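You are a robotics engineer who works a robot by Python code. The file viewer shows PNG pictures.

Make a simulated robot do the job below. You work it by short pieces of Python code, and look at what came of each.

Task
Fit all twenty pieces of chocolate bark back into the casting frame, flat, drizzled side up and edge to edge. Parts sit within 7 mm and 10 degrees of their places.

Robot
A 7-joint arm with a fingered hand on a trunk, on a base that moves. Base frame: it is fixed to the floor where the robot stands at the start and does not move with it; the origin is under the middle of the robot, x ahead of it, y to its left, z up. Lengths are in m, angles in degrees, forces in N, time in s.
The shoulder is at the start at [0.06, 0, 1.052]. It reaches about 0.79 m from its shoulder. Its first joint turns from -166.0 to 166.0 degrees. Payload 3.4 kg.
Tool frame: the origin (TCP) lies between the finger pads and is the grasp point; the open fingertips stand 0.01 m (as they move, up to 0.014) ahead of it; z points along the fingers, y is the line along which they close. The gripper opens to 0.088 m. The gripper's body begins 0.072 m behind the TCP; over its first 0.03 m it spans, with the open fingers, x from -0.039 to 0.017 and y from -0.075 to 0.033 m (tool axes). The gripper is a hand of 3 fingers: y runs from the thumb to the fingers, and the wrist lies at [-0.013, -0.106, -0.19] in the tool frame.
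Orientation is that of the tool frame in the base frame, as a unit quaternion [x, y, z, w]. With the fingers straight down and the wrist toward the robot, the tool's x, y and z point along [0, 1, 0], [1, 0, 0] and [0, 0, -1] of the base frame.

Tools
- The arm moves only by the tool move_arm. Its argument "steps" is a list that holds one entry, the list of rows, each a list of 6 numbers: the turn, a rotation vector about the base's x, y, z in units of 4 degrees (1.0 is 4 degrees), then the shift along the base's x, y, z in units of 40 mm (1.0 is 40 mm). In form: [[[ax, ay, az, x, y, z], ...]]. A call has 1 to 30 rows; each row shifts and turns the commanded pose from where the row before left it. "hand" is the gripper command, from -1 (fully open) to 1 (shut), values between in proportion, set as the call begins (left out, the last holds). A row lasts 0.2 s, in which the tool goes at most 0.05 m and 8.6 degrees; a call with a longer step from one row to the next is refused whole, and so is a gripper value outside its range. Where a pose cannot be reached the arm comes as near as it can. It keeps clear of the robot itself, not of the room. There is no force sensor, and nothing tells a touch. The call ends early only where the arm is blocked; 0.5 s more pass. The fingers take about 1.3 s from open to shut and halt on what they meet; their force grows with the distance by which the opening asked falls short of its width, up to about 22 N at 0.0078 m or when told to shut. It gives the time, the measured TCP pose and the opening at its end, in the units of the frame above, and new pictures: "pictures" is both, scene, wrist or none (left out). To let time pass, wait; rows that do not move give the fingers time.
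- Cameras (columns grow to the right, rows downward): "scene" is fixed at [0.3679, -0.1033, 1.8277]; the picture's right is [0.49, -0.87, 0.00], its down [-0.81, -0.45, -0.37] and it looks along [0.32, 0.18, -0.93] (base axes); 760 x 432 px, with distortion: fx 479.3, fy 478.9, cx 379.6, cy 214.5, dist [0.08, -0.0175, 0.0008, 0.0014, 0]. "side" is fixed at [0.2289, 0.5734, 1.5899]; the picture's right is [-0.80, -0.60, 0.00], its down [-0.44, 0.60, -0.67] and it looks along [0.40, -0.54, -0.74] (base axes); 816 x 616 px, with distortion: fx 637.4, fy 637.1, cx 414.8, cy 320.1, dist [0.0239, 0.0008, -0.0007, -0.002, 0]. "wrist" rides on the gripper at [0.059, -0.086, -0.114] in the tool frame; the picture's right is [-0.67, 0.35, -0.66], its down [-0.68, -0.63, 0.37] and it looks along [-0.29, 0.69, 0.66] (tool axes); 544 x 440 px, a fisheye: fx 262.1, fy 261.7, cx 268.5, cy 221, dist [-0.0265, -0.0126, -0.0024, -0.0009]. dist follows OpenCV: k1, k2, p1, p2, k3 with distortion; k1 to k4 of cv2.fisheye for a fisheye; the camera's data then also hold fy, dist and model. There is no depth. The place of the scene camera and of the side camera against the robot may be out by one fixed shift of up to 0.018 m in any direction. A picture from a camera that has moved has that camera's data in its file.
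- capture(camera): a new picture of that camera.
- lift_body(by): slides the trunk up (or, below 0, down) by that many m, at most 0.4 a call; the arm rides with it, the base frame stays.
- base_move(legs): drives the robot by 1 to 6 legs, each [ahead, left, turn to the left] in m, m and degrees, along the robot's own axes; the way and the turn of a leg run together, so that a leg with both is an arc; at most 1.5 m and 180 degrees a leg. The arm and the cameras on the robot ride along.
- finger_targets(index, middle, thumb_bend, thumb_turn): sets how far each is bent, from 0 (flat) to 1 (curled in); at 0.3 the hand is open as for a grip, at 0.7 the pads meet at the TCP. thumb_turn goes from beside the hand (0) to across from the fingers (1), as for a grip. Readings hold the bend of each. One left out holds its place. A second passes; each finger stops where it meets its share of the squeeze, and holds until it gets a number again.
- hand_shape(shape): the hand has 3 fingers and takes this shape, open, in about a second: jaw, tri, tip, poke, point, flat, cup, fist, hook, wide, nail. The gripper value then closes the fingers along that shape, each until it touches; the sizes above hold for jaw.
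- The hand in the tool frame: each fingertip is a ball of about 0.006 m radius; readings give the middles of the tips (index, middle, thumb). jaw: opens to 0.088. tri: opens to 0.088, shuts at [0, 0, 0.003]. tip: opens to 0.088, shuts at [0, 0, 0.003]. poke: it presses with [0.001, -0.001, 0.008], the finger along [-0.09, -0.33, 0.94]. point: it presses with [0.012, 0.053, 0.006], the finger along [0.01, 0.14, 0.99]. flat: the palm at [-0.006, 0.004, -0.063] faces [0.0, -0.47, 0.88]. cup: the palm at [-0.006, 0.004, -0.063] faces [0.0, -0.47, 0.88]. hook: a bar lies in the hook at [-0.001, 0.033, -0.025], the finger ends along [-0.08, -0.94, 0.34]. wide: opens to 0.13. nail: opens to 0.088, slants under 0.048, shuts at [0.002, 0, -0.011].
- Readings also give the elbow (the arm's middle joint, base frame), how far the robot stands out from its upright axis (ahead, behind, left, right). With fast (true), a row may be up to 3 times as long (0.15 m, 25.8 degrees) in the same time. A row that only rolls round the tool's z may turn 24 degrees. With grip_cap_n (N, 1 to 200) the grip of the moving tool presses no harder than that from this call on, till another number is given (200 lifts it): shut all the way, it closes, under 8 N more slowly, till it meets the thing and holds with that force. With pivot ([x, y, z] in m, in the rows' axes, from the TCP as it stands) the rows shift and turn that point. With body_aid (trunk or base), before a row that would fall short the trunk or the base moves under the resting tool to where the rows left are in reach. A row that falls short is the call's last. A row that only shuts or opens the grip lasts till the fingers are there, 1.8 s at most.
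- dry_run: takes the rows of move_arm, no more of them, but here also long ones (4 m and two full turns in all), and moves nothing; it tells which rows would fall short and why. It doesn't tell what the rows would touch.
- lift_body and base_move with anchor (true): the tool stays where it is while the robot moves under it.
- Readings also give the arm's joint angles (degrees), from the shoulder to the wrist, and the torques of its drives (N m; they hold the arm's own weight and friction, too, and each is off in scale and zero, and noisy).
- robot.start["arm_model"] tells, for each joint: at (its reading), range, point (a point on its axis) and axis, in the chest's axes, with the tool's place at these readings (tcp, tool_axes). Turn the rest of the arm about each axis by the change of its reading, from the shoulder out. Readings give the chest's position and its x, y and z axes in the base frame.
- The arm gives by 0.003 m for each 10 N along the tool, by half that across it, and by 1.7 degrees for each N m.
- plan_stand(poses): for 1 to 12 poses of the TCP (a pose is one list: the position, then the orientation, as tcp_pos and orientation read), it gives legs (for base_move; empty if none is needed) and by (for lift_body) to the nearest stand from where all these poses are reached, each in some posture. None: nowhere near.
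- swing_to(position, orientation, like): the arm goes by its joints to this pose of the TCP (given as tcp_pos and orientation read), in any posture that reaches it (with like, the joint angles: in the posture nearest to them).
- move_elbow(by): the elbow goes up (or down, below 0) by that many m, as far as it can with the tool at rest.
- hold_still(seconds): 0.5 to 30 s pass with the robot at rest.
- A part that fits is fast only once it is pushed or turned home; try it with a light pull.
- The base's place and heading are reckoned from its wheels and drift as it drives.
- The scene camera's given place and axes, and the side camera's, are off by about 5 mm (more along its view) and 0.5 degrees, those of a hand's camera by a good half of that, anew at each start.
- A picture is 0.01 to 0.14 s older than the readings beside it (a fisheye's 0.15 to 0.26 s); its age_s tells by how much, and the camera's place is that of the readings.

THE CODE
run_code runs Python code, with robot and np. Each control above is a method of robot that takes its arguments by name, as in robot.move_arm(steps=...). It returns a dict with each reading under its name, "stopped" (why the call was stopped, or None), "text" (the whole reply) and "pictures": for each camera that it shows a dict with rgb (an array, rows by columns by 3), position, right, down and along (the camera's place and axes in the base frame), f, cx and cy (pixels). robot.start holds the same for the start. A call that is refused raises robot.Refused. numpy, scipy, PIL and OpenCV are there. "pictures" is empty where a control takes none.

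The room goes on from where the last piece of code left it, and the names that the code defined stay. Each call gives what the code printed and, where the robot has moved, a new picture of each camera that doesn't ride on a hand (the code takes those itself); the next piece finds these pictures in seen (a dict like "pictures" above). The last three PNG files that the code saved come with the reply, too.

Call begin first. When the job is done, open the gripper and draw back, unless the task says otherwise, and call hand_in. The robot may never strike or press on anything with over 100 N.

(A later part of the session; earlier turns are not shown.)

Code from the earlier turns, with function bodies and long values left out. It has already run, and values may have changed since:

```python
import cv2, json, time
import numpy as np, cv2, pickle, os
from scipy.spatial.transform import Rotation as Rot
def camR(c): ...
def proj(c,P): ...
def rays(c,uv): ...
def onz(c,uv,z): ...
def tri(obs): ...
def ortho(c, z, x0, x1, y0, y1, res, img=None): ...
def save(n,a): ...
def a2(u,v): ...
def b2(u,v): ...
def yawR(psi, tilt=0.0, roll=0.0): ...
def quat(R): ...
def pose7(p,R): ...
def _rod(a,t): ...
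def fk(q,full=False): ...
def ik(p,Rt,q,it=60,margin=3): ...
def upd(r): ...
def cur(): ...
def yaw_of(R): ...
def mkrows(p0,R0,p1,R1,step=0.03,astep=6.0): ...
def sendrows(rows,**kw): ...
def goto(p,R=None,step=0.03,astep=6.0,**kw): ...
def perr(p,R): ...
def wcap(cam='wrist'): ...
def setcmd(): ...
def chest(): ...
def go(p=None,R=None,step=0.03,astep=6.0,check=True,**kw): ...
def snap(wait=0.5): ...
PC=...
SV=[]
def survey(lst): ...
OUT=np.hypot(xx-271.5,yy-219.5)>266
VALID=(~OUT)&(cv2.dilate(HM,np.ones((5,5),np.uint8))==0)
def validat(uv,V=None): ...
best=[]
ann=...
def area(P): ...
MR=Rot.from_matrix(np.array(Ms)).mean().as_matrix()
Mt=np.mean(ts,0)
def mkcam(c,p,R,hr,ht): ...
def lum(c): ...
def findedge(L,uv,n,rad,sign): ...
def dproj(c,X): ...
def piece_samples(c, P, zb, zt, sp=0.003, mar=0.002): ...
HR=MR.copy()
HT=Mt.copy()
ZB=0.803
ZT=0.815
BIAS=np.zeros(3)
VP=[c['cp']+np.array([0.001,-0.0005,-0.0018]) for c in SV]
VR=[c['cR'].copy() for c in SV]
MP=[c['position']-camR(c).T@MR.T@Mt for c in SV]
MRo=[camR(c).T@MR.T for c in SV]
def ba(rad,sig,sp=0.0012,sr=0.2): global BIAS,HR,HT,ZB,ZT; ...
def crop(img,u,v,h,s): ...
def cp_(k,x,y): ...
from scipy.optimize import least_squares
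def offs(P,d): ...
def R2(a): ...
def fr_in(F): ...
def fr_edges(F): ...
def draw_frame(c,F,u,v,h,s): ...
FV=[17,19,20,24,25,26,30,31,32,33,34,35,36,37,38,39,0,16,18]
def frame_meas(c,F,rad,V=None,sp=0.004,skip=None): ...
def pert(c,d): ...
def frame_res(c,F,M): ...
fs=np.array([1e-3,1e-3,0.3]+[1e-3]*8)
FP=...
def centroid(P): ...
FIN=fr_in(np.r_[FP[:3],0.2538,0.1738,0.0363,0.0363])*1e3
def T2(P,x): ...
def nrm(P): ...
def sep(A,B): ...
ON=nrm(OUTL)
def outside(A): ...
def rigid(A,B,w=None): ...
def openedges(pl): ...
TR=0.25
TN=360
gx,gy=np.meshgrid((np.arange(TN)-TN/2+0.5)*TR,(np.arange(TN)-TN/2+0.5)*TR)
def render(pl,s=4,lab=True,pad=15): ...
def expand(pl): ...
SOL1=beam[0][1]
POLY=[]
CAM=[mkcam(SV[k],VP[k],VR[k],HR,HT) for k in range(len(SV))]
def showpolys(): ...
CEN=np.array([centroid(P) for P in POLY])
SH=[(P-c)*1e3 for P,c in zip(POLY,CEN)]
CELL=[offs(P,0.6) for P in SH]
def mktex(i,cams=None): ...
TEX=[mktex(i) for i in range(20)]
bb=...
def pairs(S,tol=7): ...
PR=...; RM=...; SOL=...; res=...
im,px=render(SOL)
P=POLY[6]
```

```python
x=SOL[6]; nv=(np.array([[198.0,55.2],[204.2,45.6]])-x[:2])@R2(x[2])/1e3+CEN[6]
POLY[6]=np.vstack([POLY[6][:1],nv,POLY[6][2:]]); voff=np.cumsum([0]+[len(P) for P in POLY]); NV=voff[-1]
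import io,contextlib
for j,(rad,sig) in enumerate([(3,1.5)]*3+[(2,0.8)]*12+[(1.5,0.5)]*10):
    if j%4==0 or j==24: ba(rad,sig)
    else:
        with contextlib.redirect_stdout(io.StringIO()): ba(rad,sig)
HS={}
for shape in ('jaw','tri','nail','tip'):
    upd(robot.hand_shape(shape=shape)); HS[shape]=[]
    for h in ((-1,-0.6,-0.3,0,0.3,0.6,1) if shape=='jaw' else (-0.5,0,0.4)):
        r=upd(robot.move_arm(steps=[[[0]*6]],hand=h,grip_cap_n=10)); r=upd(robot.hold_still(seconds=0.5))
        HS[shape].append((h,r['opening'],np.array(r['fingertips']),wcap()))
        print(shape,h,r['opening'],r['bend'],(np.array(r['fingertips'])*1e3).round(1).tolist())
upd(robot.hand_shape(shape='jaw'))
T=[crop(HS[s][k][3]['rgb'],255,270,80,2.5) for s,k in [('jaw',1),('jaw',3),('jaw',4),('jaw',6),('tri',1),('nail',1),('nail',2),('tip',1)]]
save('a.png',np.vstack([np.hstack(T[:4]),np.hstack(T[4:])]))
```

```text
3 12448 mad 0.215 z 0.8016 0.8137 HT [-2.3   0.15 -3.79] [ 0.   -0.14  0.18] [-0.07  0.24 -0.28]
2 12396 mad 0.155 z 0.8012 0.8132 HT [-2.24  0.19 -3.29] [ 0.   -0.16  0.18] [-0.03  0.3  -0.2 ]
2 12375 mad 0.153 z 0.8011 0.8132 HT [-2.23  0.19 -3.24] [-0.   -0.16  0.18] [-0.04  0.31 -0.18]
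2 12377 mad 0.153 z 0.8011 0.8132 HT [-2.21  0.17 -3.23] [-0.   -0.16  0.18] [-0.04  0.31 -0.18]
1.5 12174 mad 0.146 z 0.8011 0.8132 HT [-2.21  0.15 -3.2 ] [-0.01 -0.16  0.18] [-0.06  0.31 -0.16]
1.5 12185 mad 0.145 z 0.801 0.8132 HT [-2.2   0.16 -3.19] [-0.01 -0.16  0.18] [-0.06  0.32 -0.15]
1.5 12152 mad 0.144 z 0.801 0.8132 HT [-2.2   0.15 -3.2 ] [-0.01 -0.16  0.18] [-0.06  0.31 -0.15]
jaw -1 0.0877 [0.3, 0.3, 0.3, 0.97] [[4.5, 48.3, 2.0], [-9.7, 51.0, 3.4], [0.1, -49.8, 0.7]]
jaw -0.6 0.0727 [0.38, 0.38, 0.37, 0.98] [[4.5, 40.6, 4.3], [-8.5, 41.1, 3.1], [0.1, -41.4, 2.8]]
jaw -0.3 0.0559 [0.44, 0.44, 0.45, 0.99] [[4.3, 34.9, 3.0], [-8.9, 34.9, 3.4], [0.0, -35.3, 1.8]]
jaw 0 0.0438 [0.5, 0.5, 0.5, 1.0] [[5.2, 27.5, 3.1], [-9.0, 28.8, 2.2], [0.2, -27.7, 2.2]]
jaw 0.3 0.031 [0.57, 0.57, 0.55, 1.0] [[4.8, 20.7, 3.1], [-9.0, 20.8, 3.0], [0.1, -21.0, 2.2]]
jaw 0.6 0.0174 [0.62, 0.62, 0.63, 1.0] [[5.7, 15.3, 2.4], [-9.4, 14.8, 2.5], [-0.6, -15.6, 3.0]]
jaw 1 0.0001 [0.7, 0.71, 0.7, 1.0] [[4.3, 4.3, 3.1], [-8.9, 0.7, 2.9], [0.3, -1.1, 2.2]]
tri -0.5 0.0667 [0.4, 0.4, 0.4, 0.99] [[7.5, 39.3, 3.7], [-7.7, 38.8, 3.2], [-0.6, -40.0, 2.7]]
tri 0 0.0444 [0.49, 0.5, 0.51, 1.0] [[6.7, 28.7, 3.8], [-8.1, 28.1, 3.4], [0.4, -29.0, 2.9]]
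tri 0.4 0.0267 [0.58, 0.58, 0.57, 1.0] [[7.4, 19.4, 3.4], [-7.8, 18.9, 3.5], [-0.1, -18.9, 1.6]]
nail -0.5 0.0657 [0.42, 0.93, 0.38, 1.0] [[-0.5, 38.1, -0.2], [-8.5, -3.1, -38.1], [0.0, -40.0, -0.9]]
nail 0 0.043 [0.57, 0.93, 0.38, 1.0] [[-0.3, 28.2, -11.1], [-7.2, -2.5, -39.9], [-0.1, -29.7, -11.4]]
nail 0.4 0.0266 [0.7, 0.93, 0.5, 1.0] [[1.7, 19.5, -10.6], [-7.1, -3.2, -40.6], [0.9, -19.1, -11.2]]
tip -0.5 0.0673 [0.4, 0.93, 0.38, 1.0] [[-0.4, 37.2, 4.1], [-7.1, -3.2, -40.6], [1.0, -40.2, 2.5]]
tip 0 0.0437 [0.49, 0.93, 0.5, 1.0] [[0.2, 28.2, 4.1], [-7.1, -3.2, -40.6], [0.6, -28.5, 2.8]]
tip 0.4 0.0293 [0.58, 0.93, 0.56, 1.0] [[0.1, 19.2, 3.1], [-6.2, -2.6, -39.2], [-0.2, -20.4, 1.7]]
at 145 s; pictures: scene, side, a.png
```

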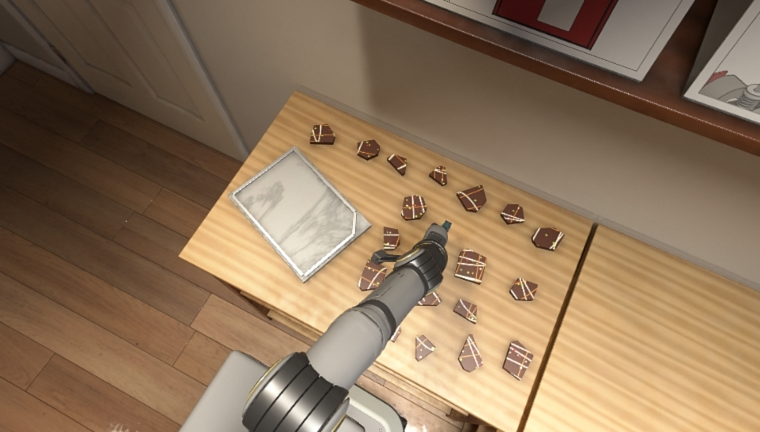

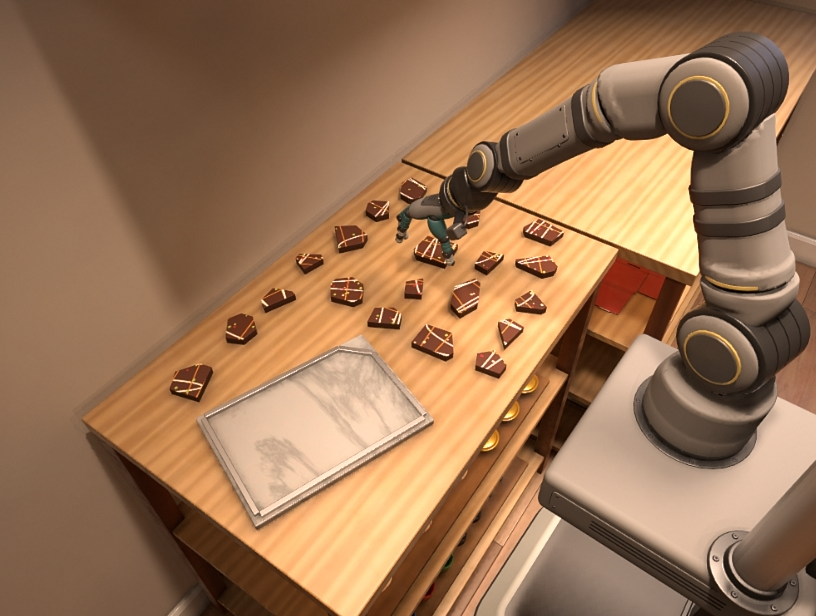

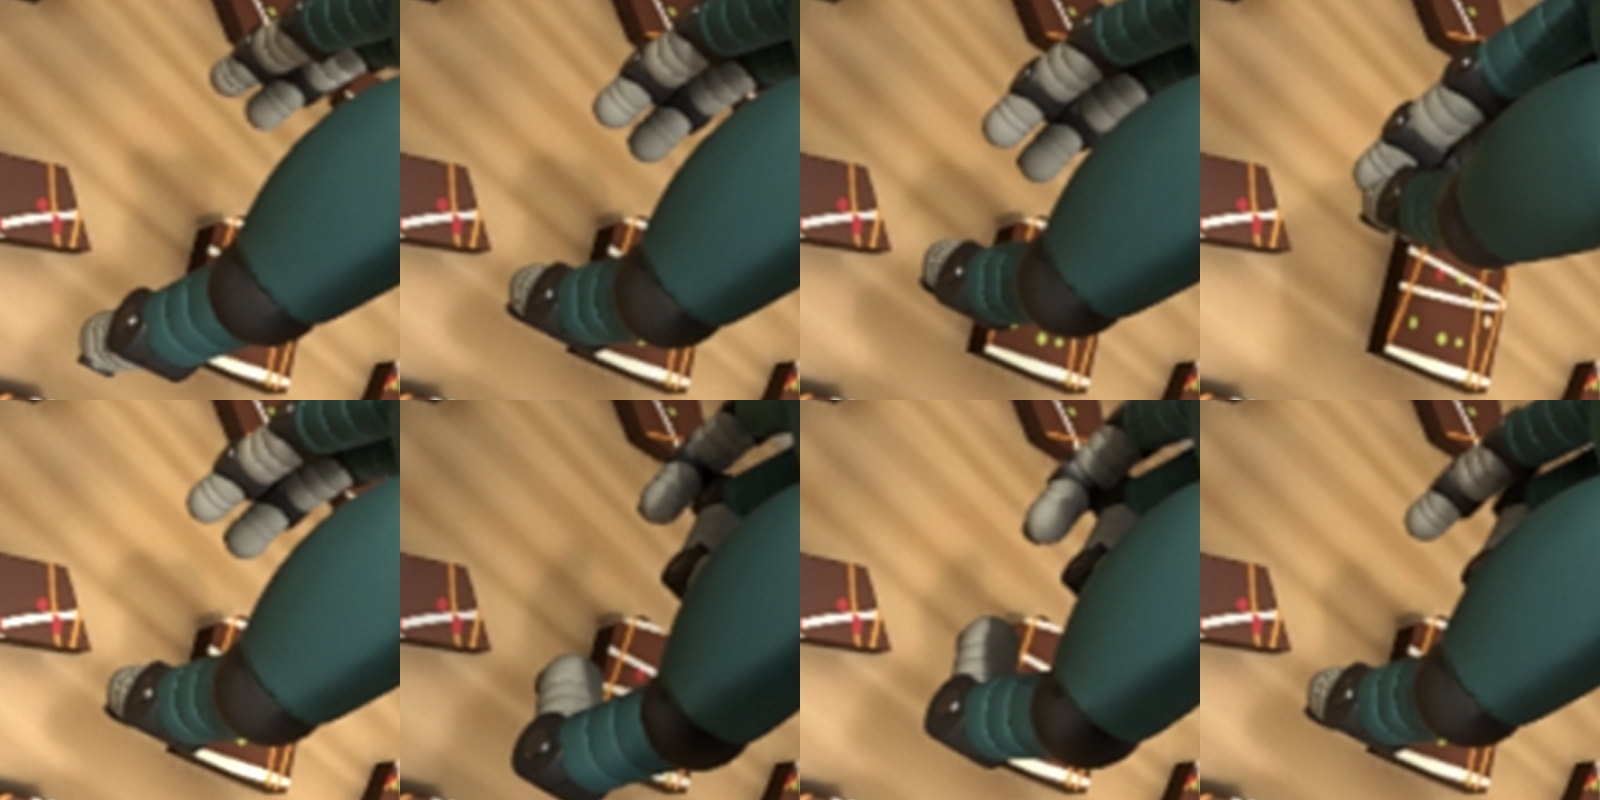

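```python
CAM=[mkcam(SV[k],VP[k],VR[k],HR,HT) for k in range(len(SV))]
FP[9:11]-=0.0013; DV={k:np.zeros(6) for k in FV}
for rad,sig in [(1.5,0.6),(1.5,0.6),(1.5,0.5),(1.5,0.5)]:
    N=11+6*len(FV); H=np.zeros((N,N)); g=np.zeros(N); rr=[]
    for a,k in enumerate(FV):
        c=pert(CAM[k],DV[k]); M=frame_meas(c,FP,rad)
        sg=np.array([0.0007]*3+[0.0012]*3) if k>=31 and k<=38 or k==25 else np.array([0.0003]*3+[0.001]*3)
        sl=np.r_[np.arange(11),11+6*a+np.arange(6)]
        H[sl[11:],sl[11:]]+=1/sg**2; g[sl[11:]]+=DV[k]/sg**2
        if not M: continue
        r=frame_res(c,FP,M); rr.append(r)
        J=np.array([(frame_res(c,FP+fs*0.01*e,M)-r)/(fs@e*0.01) for e in np.eye(11)]+[(frame_res(pert(c,1e-5*e),FP,M)-r)/1e-5 for e in np.eye(6)]).T
        w=1/(1+(r/sig)**2)**2/1.5**2; H[np.ix_(sl,sl)]+=J.T@(J*w[:,None]); g[sl]+=J.T@(w*r)
    d=-np.linalg.solve(H+1e-3*np.eye(N),g); FP=FP+d[:11]
    for a,k in enumerate(FV): DV[k]=DV[k]+d[11+6*a:17+6*a]
print(FP.round(5).tolist())
FIN=fr_in(FP)*1e3; ON=nrm(FIN)
CEN=np.array([centroid(P) for P in POLY]); SH=[(P-c)*1e3 for P,c in zip(POLY,CEN)]
PR,RM=pairs(SOL)
o=least_squares(res,np.r_[np.array([SOL[i] for i in range(20)]).ravel(),1.0,2.0],loss='soft_l1',f_scale=0.3)
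SOL={i:o.x[3*i:3*i+3] for i in range(20)}; print(o.x[60:],np.std(o.fun),abs(o.fun).max())
# averaged textures
def mktex(i):
    X=np.stack([CEN[i,0]+gx/1e3,CEN[i,1]+gy/1e3,np.full_like(gx,ZT)],-1); cand=[]
    m=np.zeros((TN,TN),np.uint8); cv2.fillPoly(m,[np.round(offs(SH[i],-0.8)/TR+TN/2-0.5).astype(np.int32)],1); m=m>0
    for k,c in enumerate(CAM):
        uv=proj(c,np.c_[POLY[i],np.full(len(POLY[i]),ZT)])
        if validat(uv).all() and validat(proj(c,X[m][::20])).all():
            uv2=proj(c,X).astype(np.float32); t=cv2.remap(c['rgb'],uv2[...,0],uv2[...,1],cv2.INTER_CUBIC).astype(np.float32)
            bl=np.percentile(t[m][:,2],65); cand.append((cv2.contourArea(uv.astype(np.float32))*(1 if bl<65 else 0.4),k,t))
    cand.sort(key=lambda z:-z[0]); cand=[c for c in cand[:4] if c[0]>0.55*cand[0][0]]
    T=np.average([c[2] for c in cand],0,[c[0]**2 for c in cand])
    from scipy.ndimage import distance_transform_edt
    idx=distance_transform_edt(~m,return_distances=False,return_indices=True)
    return T[idx[0],idx[1]].astype(np.float32)
TEXF=[mktex(i) for i in range(20)]; TEX=[t.astype(np.uint8) for t in TEXF]
pickle.dump(dict(POLY=POLY,CEN=CEN,SH=SH,SOL=SOL,FP=FP,FIN=FIN,HR=HR,HT=HT,MR=MR,Mt=Mt,ZB=ZB,ZT=ZT,TEXF=TEXF,VALID=VALID,PR=PR,RM=RM),open('model.pkl','wb'))
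lib6=r'''
TH=0.0121
def Rz(a): return Rot.from_euler('z',a,degrees=True).as_matrix()
def flat(x,y,th,zb): return (np.array([x,y,zb+TH]),Rz(th))   # pose of top-face frame
def ang(R): return float(np.degrees(np.arctan2(R[1,0]-R[0,1],R[0,0]+R[1,1])))
def wrap(a): return (a+180)%360-180
def P3(i,pose,dz=0.0): return pose[0]+np.c_[SH[i]/1e3,np.full(len(SH[i]),dz)]@pose[1].T
def o2w(p,R): Q=Rz(OD[2]); return Q@p+np.r_[OD[:2],0],Q@R
def w2o(p,R): Q=Rz(-OD[2]); return Q@(np.asarray(p,float)-np.r_[OD[:2],0]),Q@R
def view(c):
    R=camR(c).T@MR.T; p=c['position']-R@Mt
    d=dict(c); d['op'],d['oR']=p,R
    if 'tp' in c and np.linalg.norm(c['tp']-p)<0.004: p=(p+c['tp'])/2
    d['p0'],d['R0']=o2w(p,R); d['p'],d['R']=d['p0'].copy(),d['R0'].copy(); setcam(d)
    f=c['rgb'].astype(np.float32); d['F']=cv2.GaussianBlur(f,(0,0),0.6); d['hm']=handmask(d); lum(d)
    return d
def setcam(d):
    C=d['R']@HR; d['right'],d['down'],d['along']=C[:,0],C[:,1],C[:,2]; d['position']=d['p']+d['R']@HT
_TC=dict(position=HT,right=HR[:,0],down=HR[:,1],along=HR[:,2],f=262.1,fy=261.7,cx=268.5,cy=221.0,dist=np.array([-0.0265,-0.0126,-0.0024,-0.0009]),model='fisheye')
def handmask(c):
    m=np.zeros((440,544),np.uint8); t=proj(_TC,c['tips'])
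    def cap(a,ra,b,rb):
        for s in np.linspace(0,1,25): cv2.circle(m,tuple(int(v) for v in np.round(np.array(a)*(1-s)+np.array(b)*s)),int(ra*(1-s)+rb*s),1,-1)
    w=np.clip((-c['tips'][2][1]-0.021)/0.029,-0.6,1)
    k1=t[2]+np.array([13,2])*(1-w)+np.array([18,-12])*w; k2=np.array([277,306])
    cap(t[2],16,k1,21); cap(k1,21,k2,25); cap(k2,25,(322,268),42); cap((322,268),42,(400,260),60)
    j1=np.array([290,197])+(1-w)*np.array([-10,14])
    cap(t[0],14,j1,17); cap(j1,17,(340,187),19); cap(t[1],14,(330,208),18); cap((340,190),22,(420,240),45)
    cv2.fillPoly(m,[np.array([[410,188],[446,228],[470,200],[500,188],[544,188],[544,440],[406,440],[392,400],[392,350],[368,310],[350,280]])],1)
    m[OUT]=1; m[:2]=1; m[-2:]=1
    return m
_tpl={}
def template(i,bl):
    key=(i,bl)
    if key not in _tpl:
        m=np.zeros((TN,TN),np.uint8); cv2.fillPoly(m,[np.round(offs(SH[i],-1.3-0.5*bl)/TR+TN/2-0.5).astype(np.int32)],1)
        T=cv2.GaussianBlur(TEXF[i],(0,0),max(0.35,bl)/TR); st=3; mm=m[::st,::st]>0
        _tpl[key]=(np.c_[gx[::st,::st][mm],gy[::st,::st][mm]],T[::st,::st][mm])
    return _tpl[key]
def samp(F,u): return cv2.remap(F,u[None,:,0].astype(np.float32),u[None,:,1].astype(np.float32),cv2.INTER_LINEAR,borderMode=cv2.BORDER_REPLICATE)[0]
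def sil(c,i,pose):
    X=np.vstack([P3(i,pose),P3(i,pose,-TH)]); return cv2.convexHull(np.round(proj(c,X)).astype(np.int32))
def inview(c,pose,k=1.7):
    d=pose[0]-c['position']
    return np.linalg.norm(d[:2])<k*abs(d[2]) and d@c['along']>0.3*np.linalg.norm(d)
def tex_terms(c,i,pose,V,lev):
    B,T=template(i,lev); X=pose[0]+np.c_[B/1e3,np.zeros(len(B))]@pose[1].T
    u=proj(c,X); ok=validat(u,V)
    if ok.mean()<0.25: return None
    X=X[ok]; B=B[ok]; T=T[ok]; u,J=dproj(c,X)
    ppm=np.sqrt(abs(np.linalg.det(J[len(J)//2][:,:2])))/1e3
    sg=round(lev*ppm*2)/2; key='F%.1f'%sg
    if key not in c: c[key]=cv2.GaussianBlur(c['F'],(0,0),sg) if sg>0.6 else c['F']
    F=c[key]; I=samp(F,u); Ix=samp(F,u+[0.5,0])-samp(F,u-[0.5,0]); Iy=samp(F,u+[0,0.5])-samp(F,u-[0,0.5])
    b=B/30; base=np.c_[np.ones(len(b)),b,b*b,b[:,0]*b[:,1]]; r=np.zeros_like(I); w=np.ones(len(b)); As=[np.c_[base,base[:,:3]*T[:,k:k+1]/100] for k in range(3)]
    for it in range(3):
        for k in range(3):
            A=As[k]; Aw=A*w[:,None]; r[:,k]=I[:,k]-A@np.linalg.solve(Aw.T@A+1e-3*np.eye(9),Aw.T@I[:,k])
        e=np.sqrt((r**2).mean(1)); gm=np.sqrt((Ix**2+Iy**2).mean(1)); s=np.sqrt(6**2+(0.7*gm)**2+(0.35*np.percentile(e,90))**2); w=1/(1+(e/s)**2)
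    G=(Ix[:,:,None]*J[:,None,0,:]+Iy[:,:,None]*J[:,None,1,:])
    I0=I-I.mean(0); q=1-(r**2).sum()/max((I0**2).sum(),1)
    w=w/s**2*min(1,(0.75*ppm)**2)/12
    return np.repeat(X,3,0),G.reshape(-1,3),r.ravel(),np.repeat(w,3),q,ok.mean()
def edge_terms(c,i,pose,V,rad,sig,Vb=None):
    P=SH[i]/1e3; cb=dict(c); cb['position']=pose[1].T@(c['position']-pose[0])
    for k in ('right','down','along'): cb[k]=pose[1].T@c[k]
    s=piece_samples(cb,P,-TH,0.0,sp=0.002); e=s[:,0].astype(int); e2=(e+1)%len(P); t=s[:,1:2]
    Xb=np.c_[P[e]*(1-t)+P[e2]*t,np.where(s[:,2]>0,0,-TH)]; u,J=dproj(cb,Xb)
    tv=np.einsum('nij,nj->ni',J[:,:,:2],P[e2]-P[e]); nn=np.c_[tv[:,1],-tv[:,0]]; nn/=np.linalg.norm(nn,axis=1)[:,None]
    nn*=np.sign(np.einsum('ni,nij,nj->n',nn,J[:,:,:2],s[:,4:6]))[:,None]
    off,gm,ok=findedge(c['L'],u,nn,rad,s[:,3]); ok&=validat(u+3*nn,V)&validat(u-2*nn,V)&(gm>7)
    X=pose[0]+Xb@pose[1].T
    if abs(pose[0][2]-FP[9]-TH)<0.005:
        Q=w2f(X[:,:2]); dr=((FIN[None]-Q[:,None])*ON[None]).sum(2).min(1); ok&=~((s[:,2]==0)&(abs(dr)<9))
    if ok.sum()<4: return None
    ty=np.where(s[:,2]==0,0,np.where(s[:,3]>0,1,2)); r=(BIAS[ty]-off)[ok]
    G=np.einsum('ni,nij->nj',nn,J)[ok]@pose[1].T
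    return X[ok],G,r,1/(1+(r/sig)**2)**2/1.0**2
def w2f(xy): return (np.asarray(xy)-FP[:2])@R2(FP[2])*1e3
def f2w(uv): return np.asarray(uv)/1e3@R2(FP[2]).T+FP[:2]
def fpose(i,pose=None):
    pose=PS[i] if pose is None else pose
    return np.r_[w2f(pose[0][:2]),wrap(ang(pose[1])-FP[2])]
def ferr(i,pose=None):
    e=fpose(i,pose)-SOL[i]; e[2]=wrap(e[2]); return e
def solve(cams,free={},held=None,frame=True,camsig=(0.0006,0.08),common=None,sched=((1.5,3,1.5),(0.8,2.5,1),(0.4,2,0.8),(0.4,1.5,0.6),(0.4,1.5,0.6)),ignore=(),fixcam=False,verbose=False):
    # free: {i:(sxy,sth,sz,stilt)}; other pieces get a tight prior; held=(i,pose_in_tool,sigmas)
    ids=[i for i in range(20) if i not in ignore and (held is None or i!=held[0]) and any(inview(c,PS[i]) for c in cams)]
    pos={i:(PS[i][0].copy(),PS[i][1].copy()) for i in ids}; col={i:6*len(cams)+6*a for a,i in enumerate(ids)}
    N=6*len(cams)+6*len(ids)+12; hc=N-12; cc=N-6; hp=None if held is None else (held[1][0].copy(),held[1][1].copy()); info={}
    for lev,rad,sig in sched:
        H=np.zeros((N,N)); g=np.zeros(N); info={}
        def add(cols,A,r,w): Aw=A*w[:,None]; H[np.ix_(cols,cols)]+=Aw.T@A; g[cols]+=Aw.T@r
        for k,c in enumerate(cams):
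            vis=[i for i in ids if inview(c,pos[i])]; cur_={i:pos[i] for i in vis}
            if held is not None: cur_[held[0]]=(c['p']+c['R']@hp[0],c['R']@hp[1])
            ms={}
            for i in cur_: m=np.zeros((440,544),np.uint8); cv2.fillConvexPoly(m,sil(c,i,cur_[i]),1); ms[i]=cv2.dilate(m,np.ones((5,5),np.uint8))
            cnt=sum(ms.values()) if ms else np.zeros((440,544),np.uint8); ck=np.arange(6*k,6*k+6)
            for i,pose in cur_.items():
                ish=held is not None and i==held[0]
                Vt=c['hm']==0
                if held is not None and not ish: Vt=Vt&(ms[held[0]]==0)
                Ve=(c['hm']==0)&(cnt-ms[i]==0)
                tt=tex_terms(c,i,pose,Vt,lev); et=edge_terms(c,i,pose,Ve,rad,sig)
                if tt is not None: info.setdefault(i,[]).append((round(float(tt[4]),2),round(float(tt[5]),2)))
                if tt is not None and lev<0.5 and tt[4]<0.5 and i not in free and not ish: continue
                for T_ in (tt,et):
                    if T_ is None: continue
                    X,G,r,w=T_[:4]; Ap=np.c_[G,np.cross(X-pose[0],G)]
                    if ish: add(np.arange(hc,hc+6),np.c_[Ap[:,:3]@c['R'],Ap[:,3:]@c['R']],r,w)
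                    else: add(np.r_[ck,col[i]+np.arange(6)],np.c_[-G,-np.cross(X-c['p'],G),Ap],r,w)
            if frame:
                M=frame_meas(c,FP,min(rad,2.5),(c['hm']==0)&(cv2.dilate((cnt>0).astype(np.uint8),np.ones((3,3),np.uint8))==0))
                if M:
                    E=fr_edges(FP); X=np.vstack([E[j][0]*(1-t)+E[j][1]*t for j,t,_,_ in M]); nn=np.vstack([m[3] for m in M]); u,J=dproj(c,X)
                    r=np.einsum('ni,ni->n',u-np.vstack([m[2] for m in M]),nn); G=np.einsum('ni,nij->nj',nn,J)
                    add(ck,np.c_[-G,-np.cross(X-c['p'],G)],r,1/(1+(r/sig)**2)**2/1.8**2); info.setdefault('fr',[]).append((len(r),round(float(np.median(abs(r))),2)))
            e6=np.r_[c['p']-c['p0'],Rot.from_matrix(c['R']@c['R0'].T).as_rotvec()]
            w6=np.r_[[1/camsig[0]**2]*3,[1/np.radians(camsig[1])**2]*3]*(1e4 if fixcam else 1)
            Jc=np.zeros((6,6)); Jc[0,0]=Jc[1,1]=1; Jc[5,5]=1; lv=c['p0']-cams[0]['p0']; Jc[0,5]=-lv[1]; Jc[1,5]=lv[0]
            add(np.r_[ck,cc+np.arange(6)],np.c_[np.eye(6),-Jc],e6,w6)
        cs=common or (1e-6,1e-5); H[range(cc,N),range(cc,N)]+=np.r_[[1/cs[0]**2]*3,[1/np.radians(cs[1])**2]*3]
        def prior(c0,p,p0,s):
            e6=np.r_[p[0]-p0[0],Rot.from_matrix(p[1]@p0[1].T).as_rotvec()]
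            add(c0+np.arange(6),np.eye(6),e6,1/np.array([s[0],s[0],s[2],np.radians(s[3]),np.radians(s[3]),np.radians(s[1])])**2)
        for i in ids: prior(col[i],pos[i],PS[i],free.get(i,(0.00025,0.4,0.00005,0.05)))
        if held is not None: prior(hc,hp,held[1],held[2])
        else: H[range(hc,hc+6),range(hc,hc+6)]+=1
        d=-np.linalg.solve(H,g); ex=lambda v:Rot.from_rotvec(v).as_matrix()
        for k,c in enumerate(cams): c['p']=c['p']+d[6*k:6*k+3]; c['R']=ex(d[6*k+3:6*k+6])@c['R']; setcam(c)
        for i in ids: pos[i]=(pos[i][0]+d[col[i]:col[i]+3],ex(d[col[i]+3:col[i]+6])@pos[i][1])
        if held is not None: hp=(hp[0]+d[hc:hc+3],ex(d[hc+3:hc+6])@hp[1])
    Cv=np.sqrt(np.diag(np.linalg.inv(H)))
    return dict(pos=pos,held=hp,info=info,sd={i:Cv[col[i]:col[i]+6] for i in ids},sdh=Cv[hc:hc+6],sdc=Cv[:6],common=d[cc:])
def search(c,i,pose,rng=8,arng=15,extra=None):
    # coarse texture search on the plane of the pose
    B,T=template(i,1.5); B=B[::3]; T=T[::3]; res=0.75; h=rng+46; n=int(2*h/res)
    a=(np.arange(n)-n/2+0.5)*res; A,Bq=np.meshgrid(a,a); X=pose[0]+np.stack([A,Bq,0*A],-1)/1e3
    u=proj(c,X).astype(np.float32); I=cv2.remap(c['F'],u[...,0],u[...,1],cv2.INTER_LINEAR)
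    V=(c['hm']==0) if extra is None else (c['hm']==0)&(extra==0); M=validat(u,V).astype(np.float32)
    I=cv2.GaussianBlur(I,(0,0),1.2/res); out=[]; th0=ang(pose[1]); k=int(92/res); b=(np.arange(k)-k/2+0.5)*res; A2,B2=np.meshgrid(b,b)
    Tb=cv2.GaussianBlur(TEXF[i],(0,0),1.2/TR); m0=np.zeros((TN,TN),np.float32); cv2.fillPoly(m0,[np.round(offs(SH[i],-1.2)/TR+TN/2-0.5).astype(np.int32)],1)
    cor=lambda x,y:cv2.matchTemplate(np.ascontiguousarray(x),np.ascontiguousarray(y),cv2.TM_CCORR)
    for da in np.arange(-arng,arng+0.1,3):
        Q=(np.stack([A2,B2],-1)@R2(th0+da)/TR+TN/2-0.5).astype(np.float32); t=cv2.remap(Tb,Q[...,0],Q[...,1],cv2.INTER_LINEAR); m=cv2.remap(m0,Q[...,0],Q[...,1],cv2.INTER_NEAREST)
        n_=cor(M,m)+1e-3; num=0; va=0; vb=0
        for ch in range(3):
            x=(I[...,ch]-100)*M; y=(t[...,ch]-100)*m; sx=cor(x,m); sy=cor(M,y)
            num=num+cor(x,y)-sx*sy/n_; va=va+cor(x*x,m)-sx*sx/n_; vb=vb+cor(M,y*y)-sy*sy/n_
        s=num/np.sqrt(np.maximum(va*vb,1))*np.minimum(1,n_/m.sum()/0.45); j=np.unravel_index(np.argmax(s),s.shape)
        out.append((float(s[j]),(j[1]-(n-k)/2)*res,(j[0]-(n-k)/2)*res,da))
    s,dx,dy,da=max(out); return (pose[0]+np.array([dx,dy,0])/1e3,Rz(da)@pose[1]),s
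def overlay(c,held=None,u=235,v=265,h=130,s=3,poses=None,tgt=None,mask=False):
    im=crop(c['rgb'],u,v,h,s); im=(255*(im/255.)**0.75).astype(np.uint8); poses=dict(PS if poses is None else poses)
    if held is not None: poses[held[0]]=(c['p']+c['R']@held[1][0],c['R']@held[1][1])
    def pl(X,col):
        X=np.vstack([X[k]+(X[(k+1)%len(X)]-X[k])*np.linspace(0,1,12)[:-1,None] for k in range(len(X))])
        q=(proj(c,X)-[u-h,v-h])*s+(s-1)/2; cv2.polylines(im,[np.round(q*16).astype(np.int32)],True,col,1,cv2.LINE_AA,4)
    for i,p in poses.items():
        if inview(c,p,2.5): pl(P3(i,p),(255,255,0) if held is not None and i==held[0] else (0,255,255))
    if tgt is not None: pl(P3(*tgt),(0,255,0))
    pl(np.c_[f2w(FIN),np.full(5,FP[10])],(255,0,0))
    if mask:
        m=crop(c['hm']*255,u,v,h,s); cs,_=cv2.findContours((m>127).astype(np.uint8),cv2.RETR_LIST,cv2.CHAIN_APPROX_NONE); cv2.drawContours(im,cs,-1,(255,0,255),1)
    return im
'''
open('lib6.py','w').write(lib6); exec(lib6)
OD=np.zeros(3); ZTAB=ZB
PS={i:flat(*CEN[i],0,ZTAB) for i in range(20)}
# test: perturb and recover
PS0=dict(PS); t0=time.time()
c=view(SV[20]); PS[8]=flat(*(CEN[8]+[0.004,-0.003]),8,ZTAB); PS[8],s=search(c,8,PS[8]); print(s,(PS[8][0][:2]-CEN[8])*1e3,ang(PS[8][1]),time.time()-t0)
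o=solve([c],free={8:(0.003,5,0.00005,0.05)}); print((o['pos'][8][0][:2]-CEN[8])*1e3,ang(o['pos'][8][1]),o['info'],o['sd'][8],(c['p']-VP[20])*1e3,time.time()-t0)
PS=dict(PS0)
c2=dict(HS['tri'][1][3]); c2['tips']=HS['tri'][1][2]; c2=view(c2)
c3=dict(HS['jaw'][1][3]); c3['tips']=HS['jaw'][1][2]; c3=view(c3)
save('a.png',np.hstack([overlay(x,mask=True,s=2) for x in (c,c2,c3)]))
```

```text
[0.61038, 0.40566, -108.61254, 0.25311, 0.17324, 0.03626, 0.03584, 0.00677, 0.01196, 0.81271, 0.81919]
unmatched 7 5 21.3
unmatched 12 0 14.1
[0.74293796 2.08561416] 0.7668567908704587 5.9443127334279975
0.9236063957214355 [0.25 0.75] -1.0 0.47787046432495117
[ 0.06540537 -0.02770078] -0.15705973994448513 {1: [(0.88, 1.0)], 2: [(0.92, 1.0)], 3: [(0.84, 1.0)], 7: [(0.96, 1.0)], 8: [(0.97, 1.0)], 9: [(0.99, 0.41)], 10: [(0.93, 1.0)], 12: [(0.94, 0.45)], 'fr': [(119, 0.23)]} [1.15196242e-04 1.26783201e-04 4.96944069e-05 8.71269045e-04
 8.70678691e-04 3.97821902e-03] [ 0.28012886 -0.08204741 -0.40214979] 1.774122714996338
at 145 s; pictures: a.png
```

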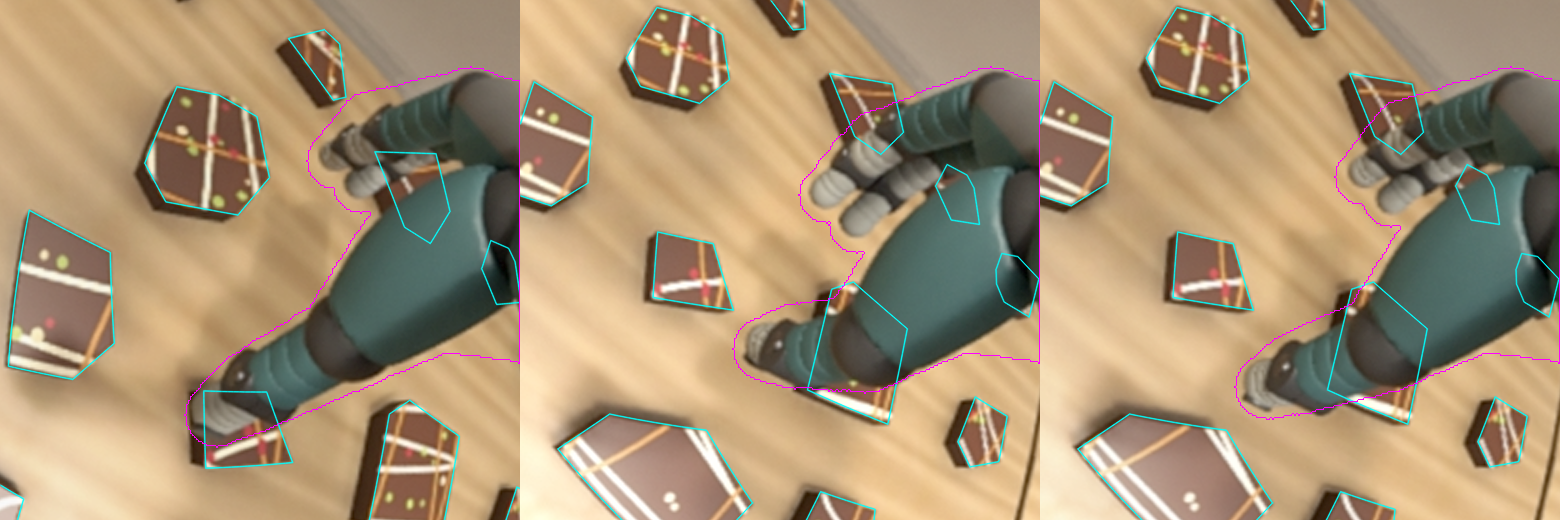

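```python
old=list(POLY); POLY=[]
for i,a in enumerate(ann):
    a=np.array(a,float)-[320*(i%5),320*(i//5)]+0.5
    P=np.c_[PC[i,0]+0.048-a[:,1]*0.0003,PC[i,1]+0.048-a[:,0]*0.0003,np.full(len(a),0.815)]
    P=onz(CAM[best[i]],proj(SV[best[i]],P),ZT)[:,:2]
    if area(P)<0: P=P[::-1].copy()
    if i==6: P=np.vstack([P[:1],nv,P[2:]])
    POLY.append(P)
for rad,sig in [(2,0.8),(1.5,0.6),(1.5,0.6),(1.25,0.5),(1.25,0.5)]: ba(rad,sig)
print([round(float(np.linalg.norm(a-b,axis=1).max()*1e3),1) for a,b in zip(old,POLY)])
CAM=[mkcam(SV[k],VP[k],VR[k],HR,HT) for k in range(len(SV))]
CEN=np.array([centroid(P) for P in POLY]); SH=[(P-c)*1e3 for P,c in zip(POLY,CEN)]
for _ in range(2):
    PR,RM=pairs(SOL)
    o=least_squares(res,np.r_[np.array([SOL[i] for i in range(20)]).ravel(),1.0,2.0],loss='soft_l1',f_scale=0.3)
    SOL={i:o.x[3*i:3*i+3] for i in range(20)}; print(o.x[60:],np.std(o.fun),abs(o.fun).max())
for k,(i,e,j,f) in enumerate(PR):
    if i<j and abs(o.fun[3*k:3*k+2]).max()>0.5: print(i,j,o.fun[3*k:3*k+3].round(2))
TEXF=[mktex(i) for i in range(20)]; TEX=[t.astype(np.uint8) for t in TEXF]; _tpl.clear()
save('a.png',render(SOL)[0])
```

```text
2 11547 mad 0.383 z 0.8011 0.8132 HT [-2.34  0.16 -3.16] [-0.02 -0.16  0.18] [-0.02  0.28 -0.15]
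1.5 11727 mad 0.165 z 0.8011 0.8132 HT [-2.31  0.19 -3.19] [-0.02 -0.17  0.19] [-0.03  0.3  -0.16]
1.5 11831 mad 0.151 z 0.8011 0.8132 HT [-2.31  0.21 -3.21] [-0.01 -0.16  0.19] [-0.03  0.3  -0.16]
1.25 11593 mad 0.144 z 0.8011 0.8132 HT [-2.29  0.2  -3.21] [-0.01 -0.16  0.19] [-0.04  0.3  -0.16]
1.25 11611 mad 0.143 z 0.8011 0.8132 HT [-2.27  0.18 -3.22] [-0.01 -0.16  0.19] [-0.04  0.3  -0.15]
[7.3, 0.2, 0.5, 0.5, 0.2, 0.2, 11.7, 10.6, 0.2, 0.1, 1.4, 0.2, 0.1, 0.2, 3.6, 0.2, 0.4, 0.2, 0.1, 0.3]
[1.04603656 1.58466577] 0.4169143440398103 3.7484301818426586
[1.04603659 1.58466572] 0.4169143484323009 3.748430183949201
0 2 [ 0.21 -0.62 -0.18]
2 19 [-0.31  0.54 -0.11]
3 6 [-1.67  1.   -0.19]
3 5 [-0.64  0.35  0.38]
4 13 [-0.52  0.19  0.08]
6 17 [ 0.21  2.11 -0.35]
7 12 [ 0.08 -0.94  0.11]
at 145 s; pictures: a.png
```

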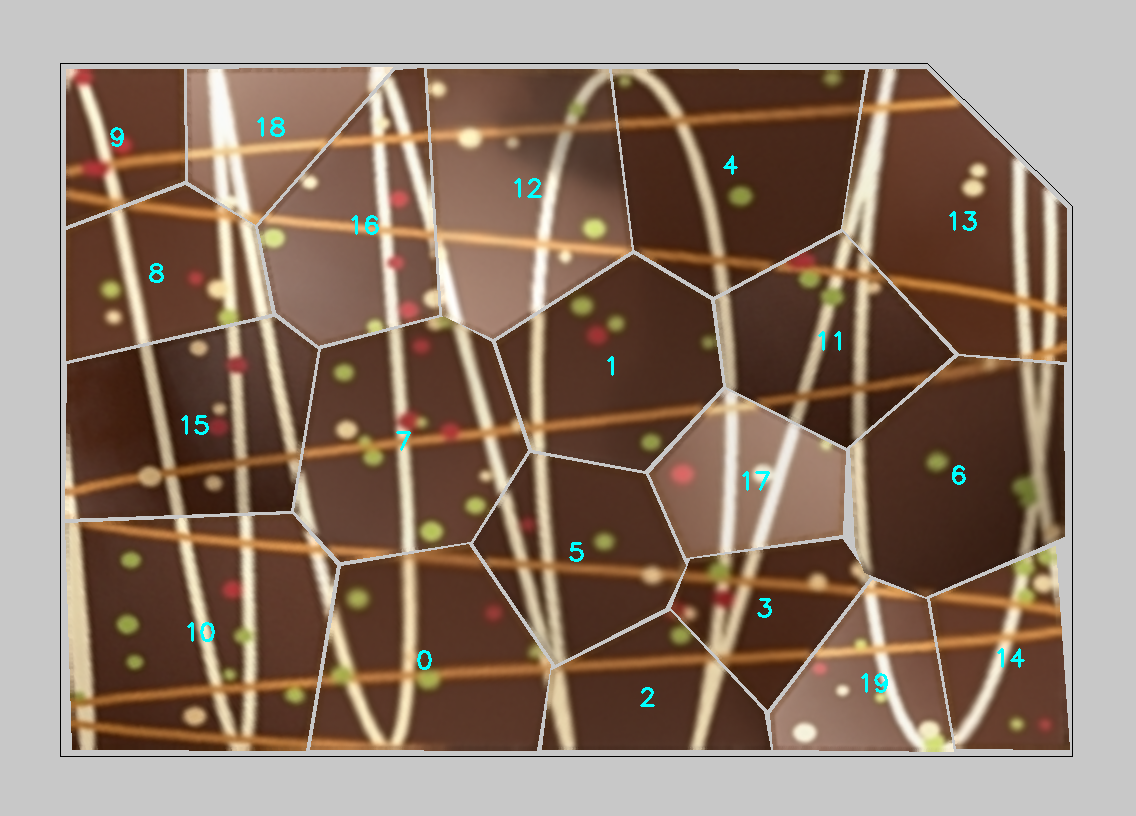

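```python
OUTL=offs(FIN,-1.6+0.5); W=[T2(offs(SH[i],0.5),SOL[i]) for i in range(20)]
allv=[(i,k,W[i][k]) for i in range(20) for k in range(len(W[i]))]; used=set(); NEW=[w.copy() for w in W]
for a,(i,k,p) in enumerate(allv):
    if a in used: continue
    grp=[b for b,(j,l,q) in enumerate(allv) if b not in used and np.linalg.norm(q-p)<4.2 and (j!=i or b==a)]; used|=set(grp)
    pts=np.array([allv[b][2] for b in grp if allv[b][0]!=6 or len(grp)<3]); m=np.median(pts,0)
    d=((m-OUTL)*ON).sum(1); near=np.flatnonzero(abs(d)<4)
    if len(near)==1: m=m-d[near[0]]*ON[near[0]]
    if len(near)==2: m=np.linalg.solve(ON[near],(OUTL[near]*ON[near]).sum(1))
    if len(grp)+len(near)!=3: print('odd',[(allv[b][:2]) for b in grp],near)
    for b in grp: NEW[allv[b][0]][allv[b][1]]=m
for i in range(20):
    B=(offs(NEW[i],-0.5)-SOL[i][:2])@R2(SOL[i][2]); print(i,np.linalg.norm(B-SH[i],axis=1).max().round(1),end='; ')
    cc_=centroid(B); SH[i]=B-cc_; CEN[i]=CEN[i]+cc_/1e3; SOL[i]=np.r_[SOL[i][:2]+R2(SOL[i][2])@cc_,wrap(SOL[i][2])]; POLY[i]=CEN[i]+SH[i]/1e3
TEXF=[mktex(i) for i in range(20)]; TEX=[t.astype(np.uint8) for t in TEXF]; _tpl.clear()
BRI=[]
for i in range(20):
    L_=TEXF[i][...,:2].mean(2); base=cv2.medianBlur(L_.astype(np.uint8),61).astype(np.float32)
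    BRI.append(cv2.dilate((L_>base+45).astype(np.uint8),cv2.getStructuringElement(cv2.MORPH_ELLIPSE,(21,21)))==0)
lib6=lib6.replace("    X=pose[0]+Xb@pose[1].T\n    if abs(","    ok&=validat(Xb[:,:2]*1e3/TR+TN/2-0.5,BRI[i])|((s[:,2]==0)&np.isin(e,e[s[:,3]<0]))\n    X=pose[0]+Xb@pose[1].T\n    if abs(")
open('lib6.py','w').write(lib6); exec(lib6)
PS={i:flat(*CEN[i],0,ZTAB) for i in range(20)}
pickle.dump(dict(POLY=POLY,CEN=CEN,SH=SH,SOL=SOL,FP=FP,FIN=FIN,HR=HR,HT=HT,MR=MR,Mt=Mt,ZB=ZB,ZT=ZT,TEXF=TEXF,VALID=VALID,PR=PR,RM=RM,BRI=BRI,BIAS=BIAS),open('model.pkl','wb'))
showpolys()
```

```text
0 0.7; 1 0.3; 2 0.9; 3 0.4; 4 0.3; 5 1.7; 6 3.5; 7 1.2; 8 0.3; 9 0.1; 10 1.6; 11 0.3; 12 0.1; 13 0.5; 14 2.7; 15 0.4; 16 0.4; 17 0.6; 18 0.5; 19 0.5;
at 145 s; pictures: a.png
```

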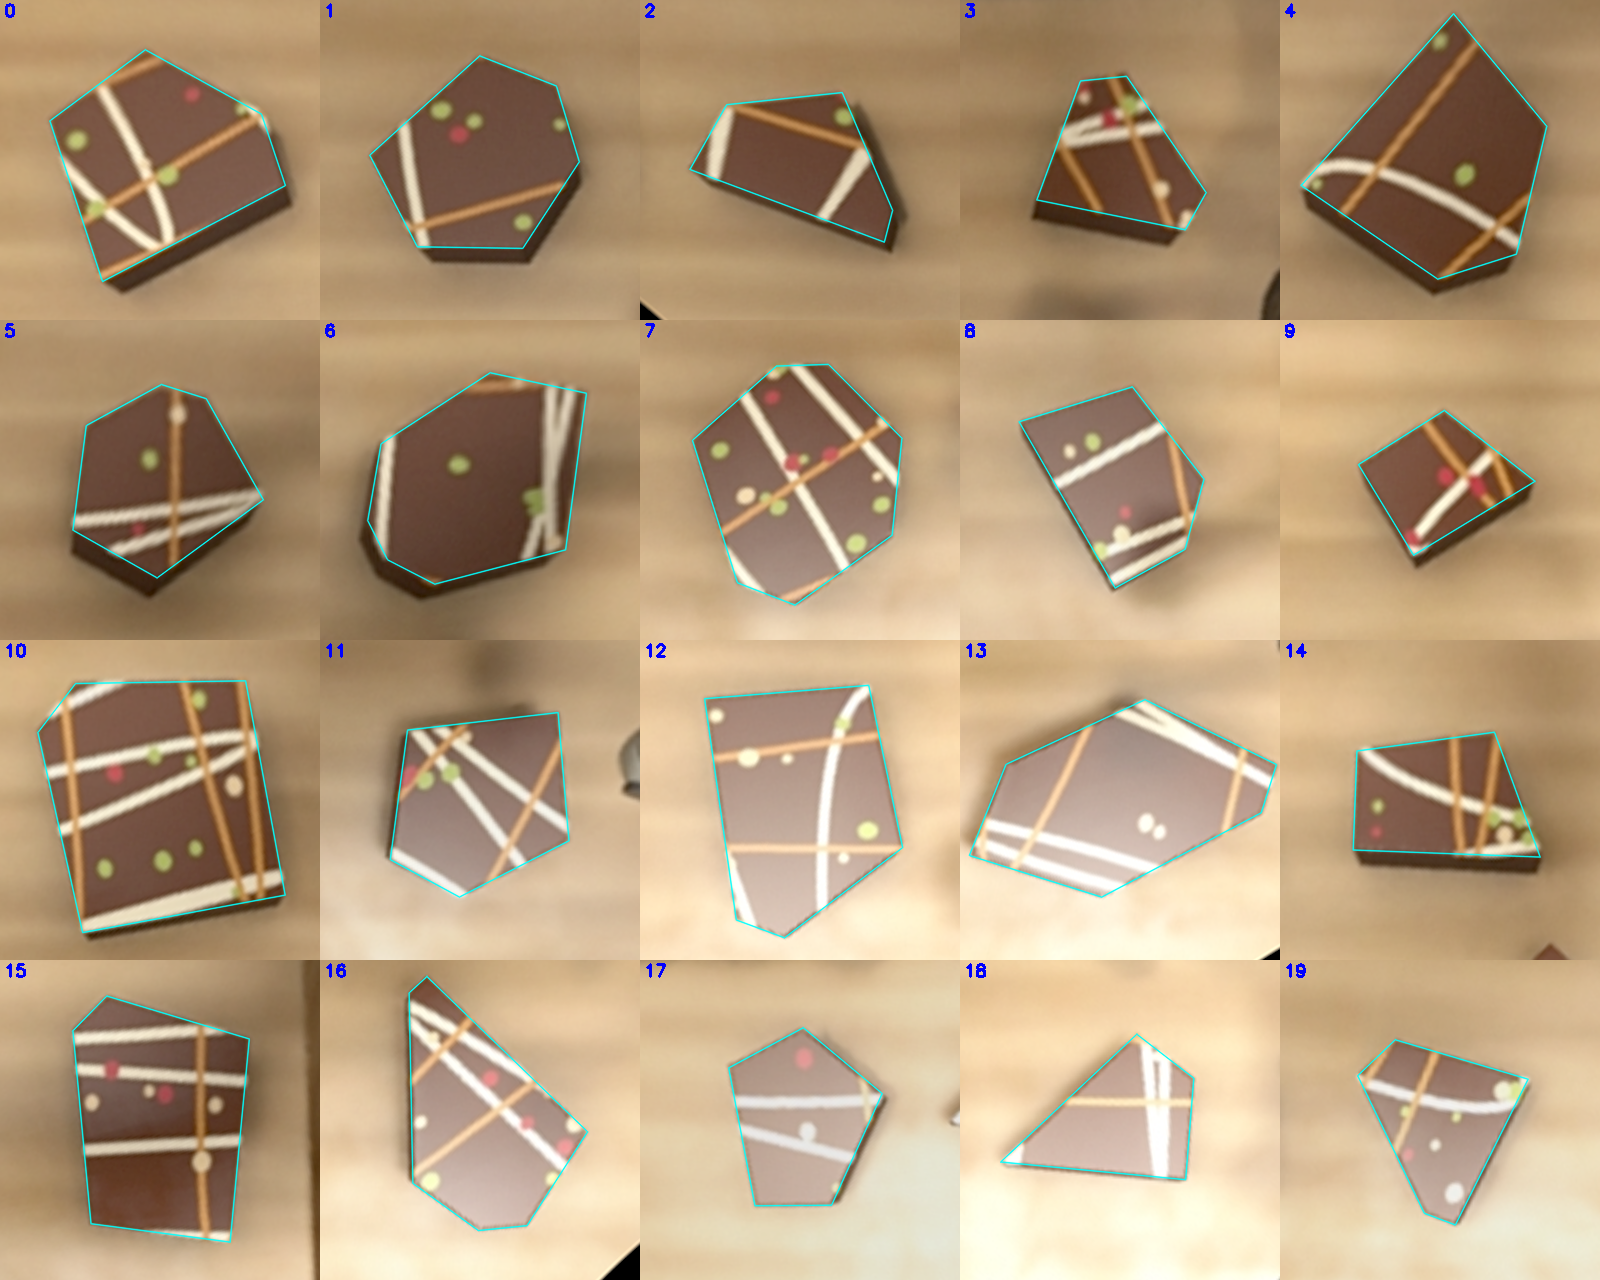

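```python
lib7=r'''
RB=6.3; FX=np.array([7.5,-7.7,0.0])
def touch(Q,x,sg):
    # Q polygon in tool xy (any winding); ball comes along y from side sg at lateral x -> y, normal angle, margin
    best=None
    for k in range(len(Q)):
        a,b=Q[k],Q[(k+1)%len(Q)]; L=np.linalg.norm(b-a); t=(b-a)/L; n=np.array([t[1],-t[0]])
        if n@(a-Q.mean(0))<0: n=-n
        if n[1]*sg>0.05:
            y=(RB+n@a-n[0]*x)/n[1]; s=(np.array([x,y])-a)@t
            if 0<=s<=L and (best is None or y*sg>best[0]*sg): best=(y,np.degrees(np.arcsin(n[0])),min(s,L-s),k)
        if abs(a[0]-x)<RB:
            y=a[1]+sg*np.sqrt(RB*RB-(a[0]-x)**2)
            if best is None or y*sg>best[0]*sg+1e-9: best=(y,np.degrees(np.arcsin((x-a[0])/RB)),0.0,-1)
    return best
def grasp(i,phi,s):
    ey=np.array([np.cos(np.radians(phi)),np.sin(np.radians(phi))]); ex=np.array([-ey[1],ey[0]])
    Q=np.c_[SH[i]@ex-s,SH[i]@ey]; T=[touch(Q,x,sg) for x,sg in zip(FX,(1,1,-1))]
    if any(t is None for t in T): return None
    y=np.array([t[0] for t in T]); a=np.array([t[1] for t in T]); mg=np.array([t[2] for t in T]); yf=y[:2].mean(); w=yf-y[2]-2*RB
    q=max(abs(a[2]),abs(a[:2].mean()),0.55*abs(a[:2]).max())+0.25*abs(a[2])+0.25*abs(a[:2].mean())+0.6*abs(s)+4*max(0,3.0-mg[:2].min())+4*max(0,4.5-mg[2])+0.6*max(0,w-62)
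    c=ex*s+ey*(yf+y[2])/2
    return dict(i=i,phi=phi,s=s,q=q,w=w,c=c,ex=ex,ey=ey,a=a,mg=mg,balls=np.array([ex*(s+x)+ey*v for x,v in zip(FX,y)]),e=[t[3] for t in T])
def pdist(P,pts):
    pts=np.atleast_2d(pts); A=P[None]; E=(np.roll(P,-1,0)-P)[None]; D=pts[:,None]-A
    t=np.clip((D*E).sum(2)/(E*E).sum(2),0,1); d=np.linalg.norm(D-t[...,None]*E,axis=2).min(1)
    ins=((D*nrm(P)[None]).sum(2)<0).all(1); return np.where(ins,-d,d)
def gballs(g,x,op=4.0):
    B=np.vstack([g['balls'],g['balls']+np.array([1,1,-1])[:,None]*g['ey']*op]); return T2(B,x)
'''
open('lib7.py','w').write(lib7); exec(lib7)
t0=time.time()
GR={i:sorted([g for phi in range(0,360,4) for s in np.arange(-16,16.1,2) for g in [grasp(i,phi,s)] if g and g['q']<45 and g['w']<74],key=lambda g:g['q']) for i in range(20)}
WF={i:T2(SH[i],SOL[i]) for i in range(20)}
OPT={}
for i in range(20):
    d={}
    for g in GR[i]:
        B=gballs(g,SOL[i]); g['blk']=frozenset(j for j in range(20) if j!=i and np.linalg.norm(SOL[j][:2]-SOL[i][:2])<110 and pdist(WF[j],B).min()<RB+1.5)
        g['rim']=bool((-pdist(FIN,B)).min()<RB+1.5)
        d.setdefault(g['blk'],g)
    OPT[i]=[g for k,g in d.items() if not any(k2<k and g2['q']<=g['q']+0.1 for k2,g2 in d.items())]
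    print(i,[(sorted(g['blk']),int(g['q']),int((g['phi']+SOL[i][2])%360),int(g['w'])) for g in OPT[i]][:9])
print(time.time()-t0)
```

```text
0 [([2, 10], 1, 170, 55), ([7], 6, 94, 49), ([5, 10], 22, 34, 61)]
1 [([7, 11], 8, 192, 52), ([12, 17], 12, 128, 44), ([4, 5, 7], 16, 248, 51), ([4, 5], 18, 248, 50), ([5, 12], 36, 100, 45), ([4, 7], 38, 216, 49)]
2 [([5], 20, 282, 31), ([0, 3, 19], 29, 178, 55), ([0, 19], 32, 178, 55), ([0, 3], 33, 218, 41), ([3], 37, 246, 31)]
3 [([2, 6], 10, 217, 42), ([5, 19], 17, 329, 36), ([2, 17, 19], 24, 97, 39), ([17, 19], 35, 301, 31)]
4 [([12, 13], 13, 177, 56), ([1, 11], 19, 269, 53), ([11], 22, 105, 52), ([1], 25, 73, 56)]
5 [([0, 17], 6, 209, 44), ([3, 7], 11, 153, 48), ([1, 2, 7], 21, 113, 46), ([0, 1, 2], 24, 81, 50), ([2, 7], 27, 133, 44), ([1, 2], 30, 277, 44), ([0, 1], 38, 237, 42)]
6 [([11, 17], 3, 357, 54), ([17], 4, 357, 54), ([11, 14], 13, 301, 48), ([13, 14, 19], 22, 261, 57), ([13, 14], 27, 277, 51), ([13, 19], 27, 65, 62), ([3, 14, 19], 34, 17, 53), ([3], 36, 21, 55), ([11], 43, 153, 47)]
7 [([0, 16], 5, 103, 54), ([1, 10, 12], 15, 43, 62), ([1, 5, 15], 16, 351, 52), ([5, 15], 17, 159, 53), ([1, 10, 15], 20, 199, 57), ([0, 10, 12], 22, 243, 62), ([1, 10], 22, 31, 59), ([1, 15], 24, 183, 52), ([0, 5, 12], 34, 259, 55)]
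8 [([9, 15], 5, 286, 34), ([16], 9, 186, 49), ([15, 18], 32, 230, 47)]
9 [([18], 0, 180, 29), ([8], 15, 280, 33)]
10 [([15], 3, 89, 57), ([0], 10, 353, 64), ([7], 41, 201, 68)]
11 [([4, 6], 9, 123, 46), ([13, 17], 16, 51, 43), ([1, 6, 13], 28, 355, 53), ([1, 13], 31, 23, 46)]
12 [([4, 16], 2, 5, 47), ([1, 7], 23, 273, 64), ([7], 25, 77, 66), ([1, 16, 18], 25, 305, 65), ([1], 25, 105, 60)]
13 [([11], 3, 225, 43), ([4], 14, 349, 55), ([6], 43, 97, 67)]
14 [([19], 8, 6, 31), ([6], 17, 102, 44)]
15 [([7], 7, 355, 59), ([8, 10], 10, 275, 44), ([10, 16], 39, 219, 68)]
16 [([8, 12], 7, 7, 43), ([1, 7, 12, 18], 23, 135, 48), ([7, 12, 18], 26, 323, 44), ([7, 18], 27, 119, 48), ([12, 18], 36, 339, 39), ([7, 12, 15], 39, 251, 69), ([7, 12], 40, 267, 63)]
17 [([1, 5, 6], 21, 173, 45), ([5, 6, 11], 22, 29, 42), ([3, 5, 11], 23, 241, 37), ([1, 3, 11], 23, 101, 36), ([1, 3, 6, 19], 25, 317, 41), ([3, 5, 6], 26, 193, 44), ([1, 3, 6], 27, 317, 41), ([3, 11], 28, 261, 35), ([1, 3], 31, 297, 38)]
18 [([9, 16], 24, 319, 38), ([8, 16], 27, 83, 38), ([8], 27, 71, 36), ([16], 38, 295, 30)]
19 [([2, 3, 14], 13, 10, 43), ([2, 14], 14, 10, 43), ([6], 17, 258, 41), ([3, 14], 24, 142, 41), ([3], 42, 294, 34)]
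35.14363217353821
at 145 s; pictures: none, as the robot has not moved
```

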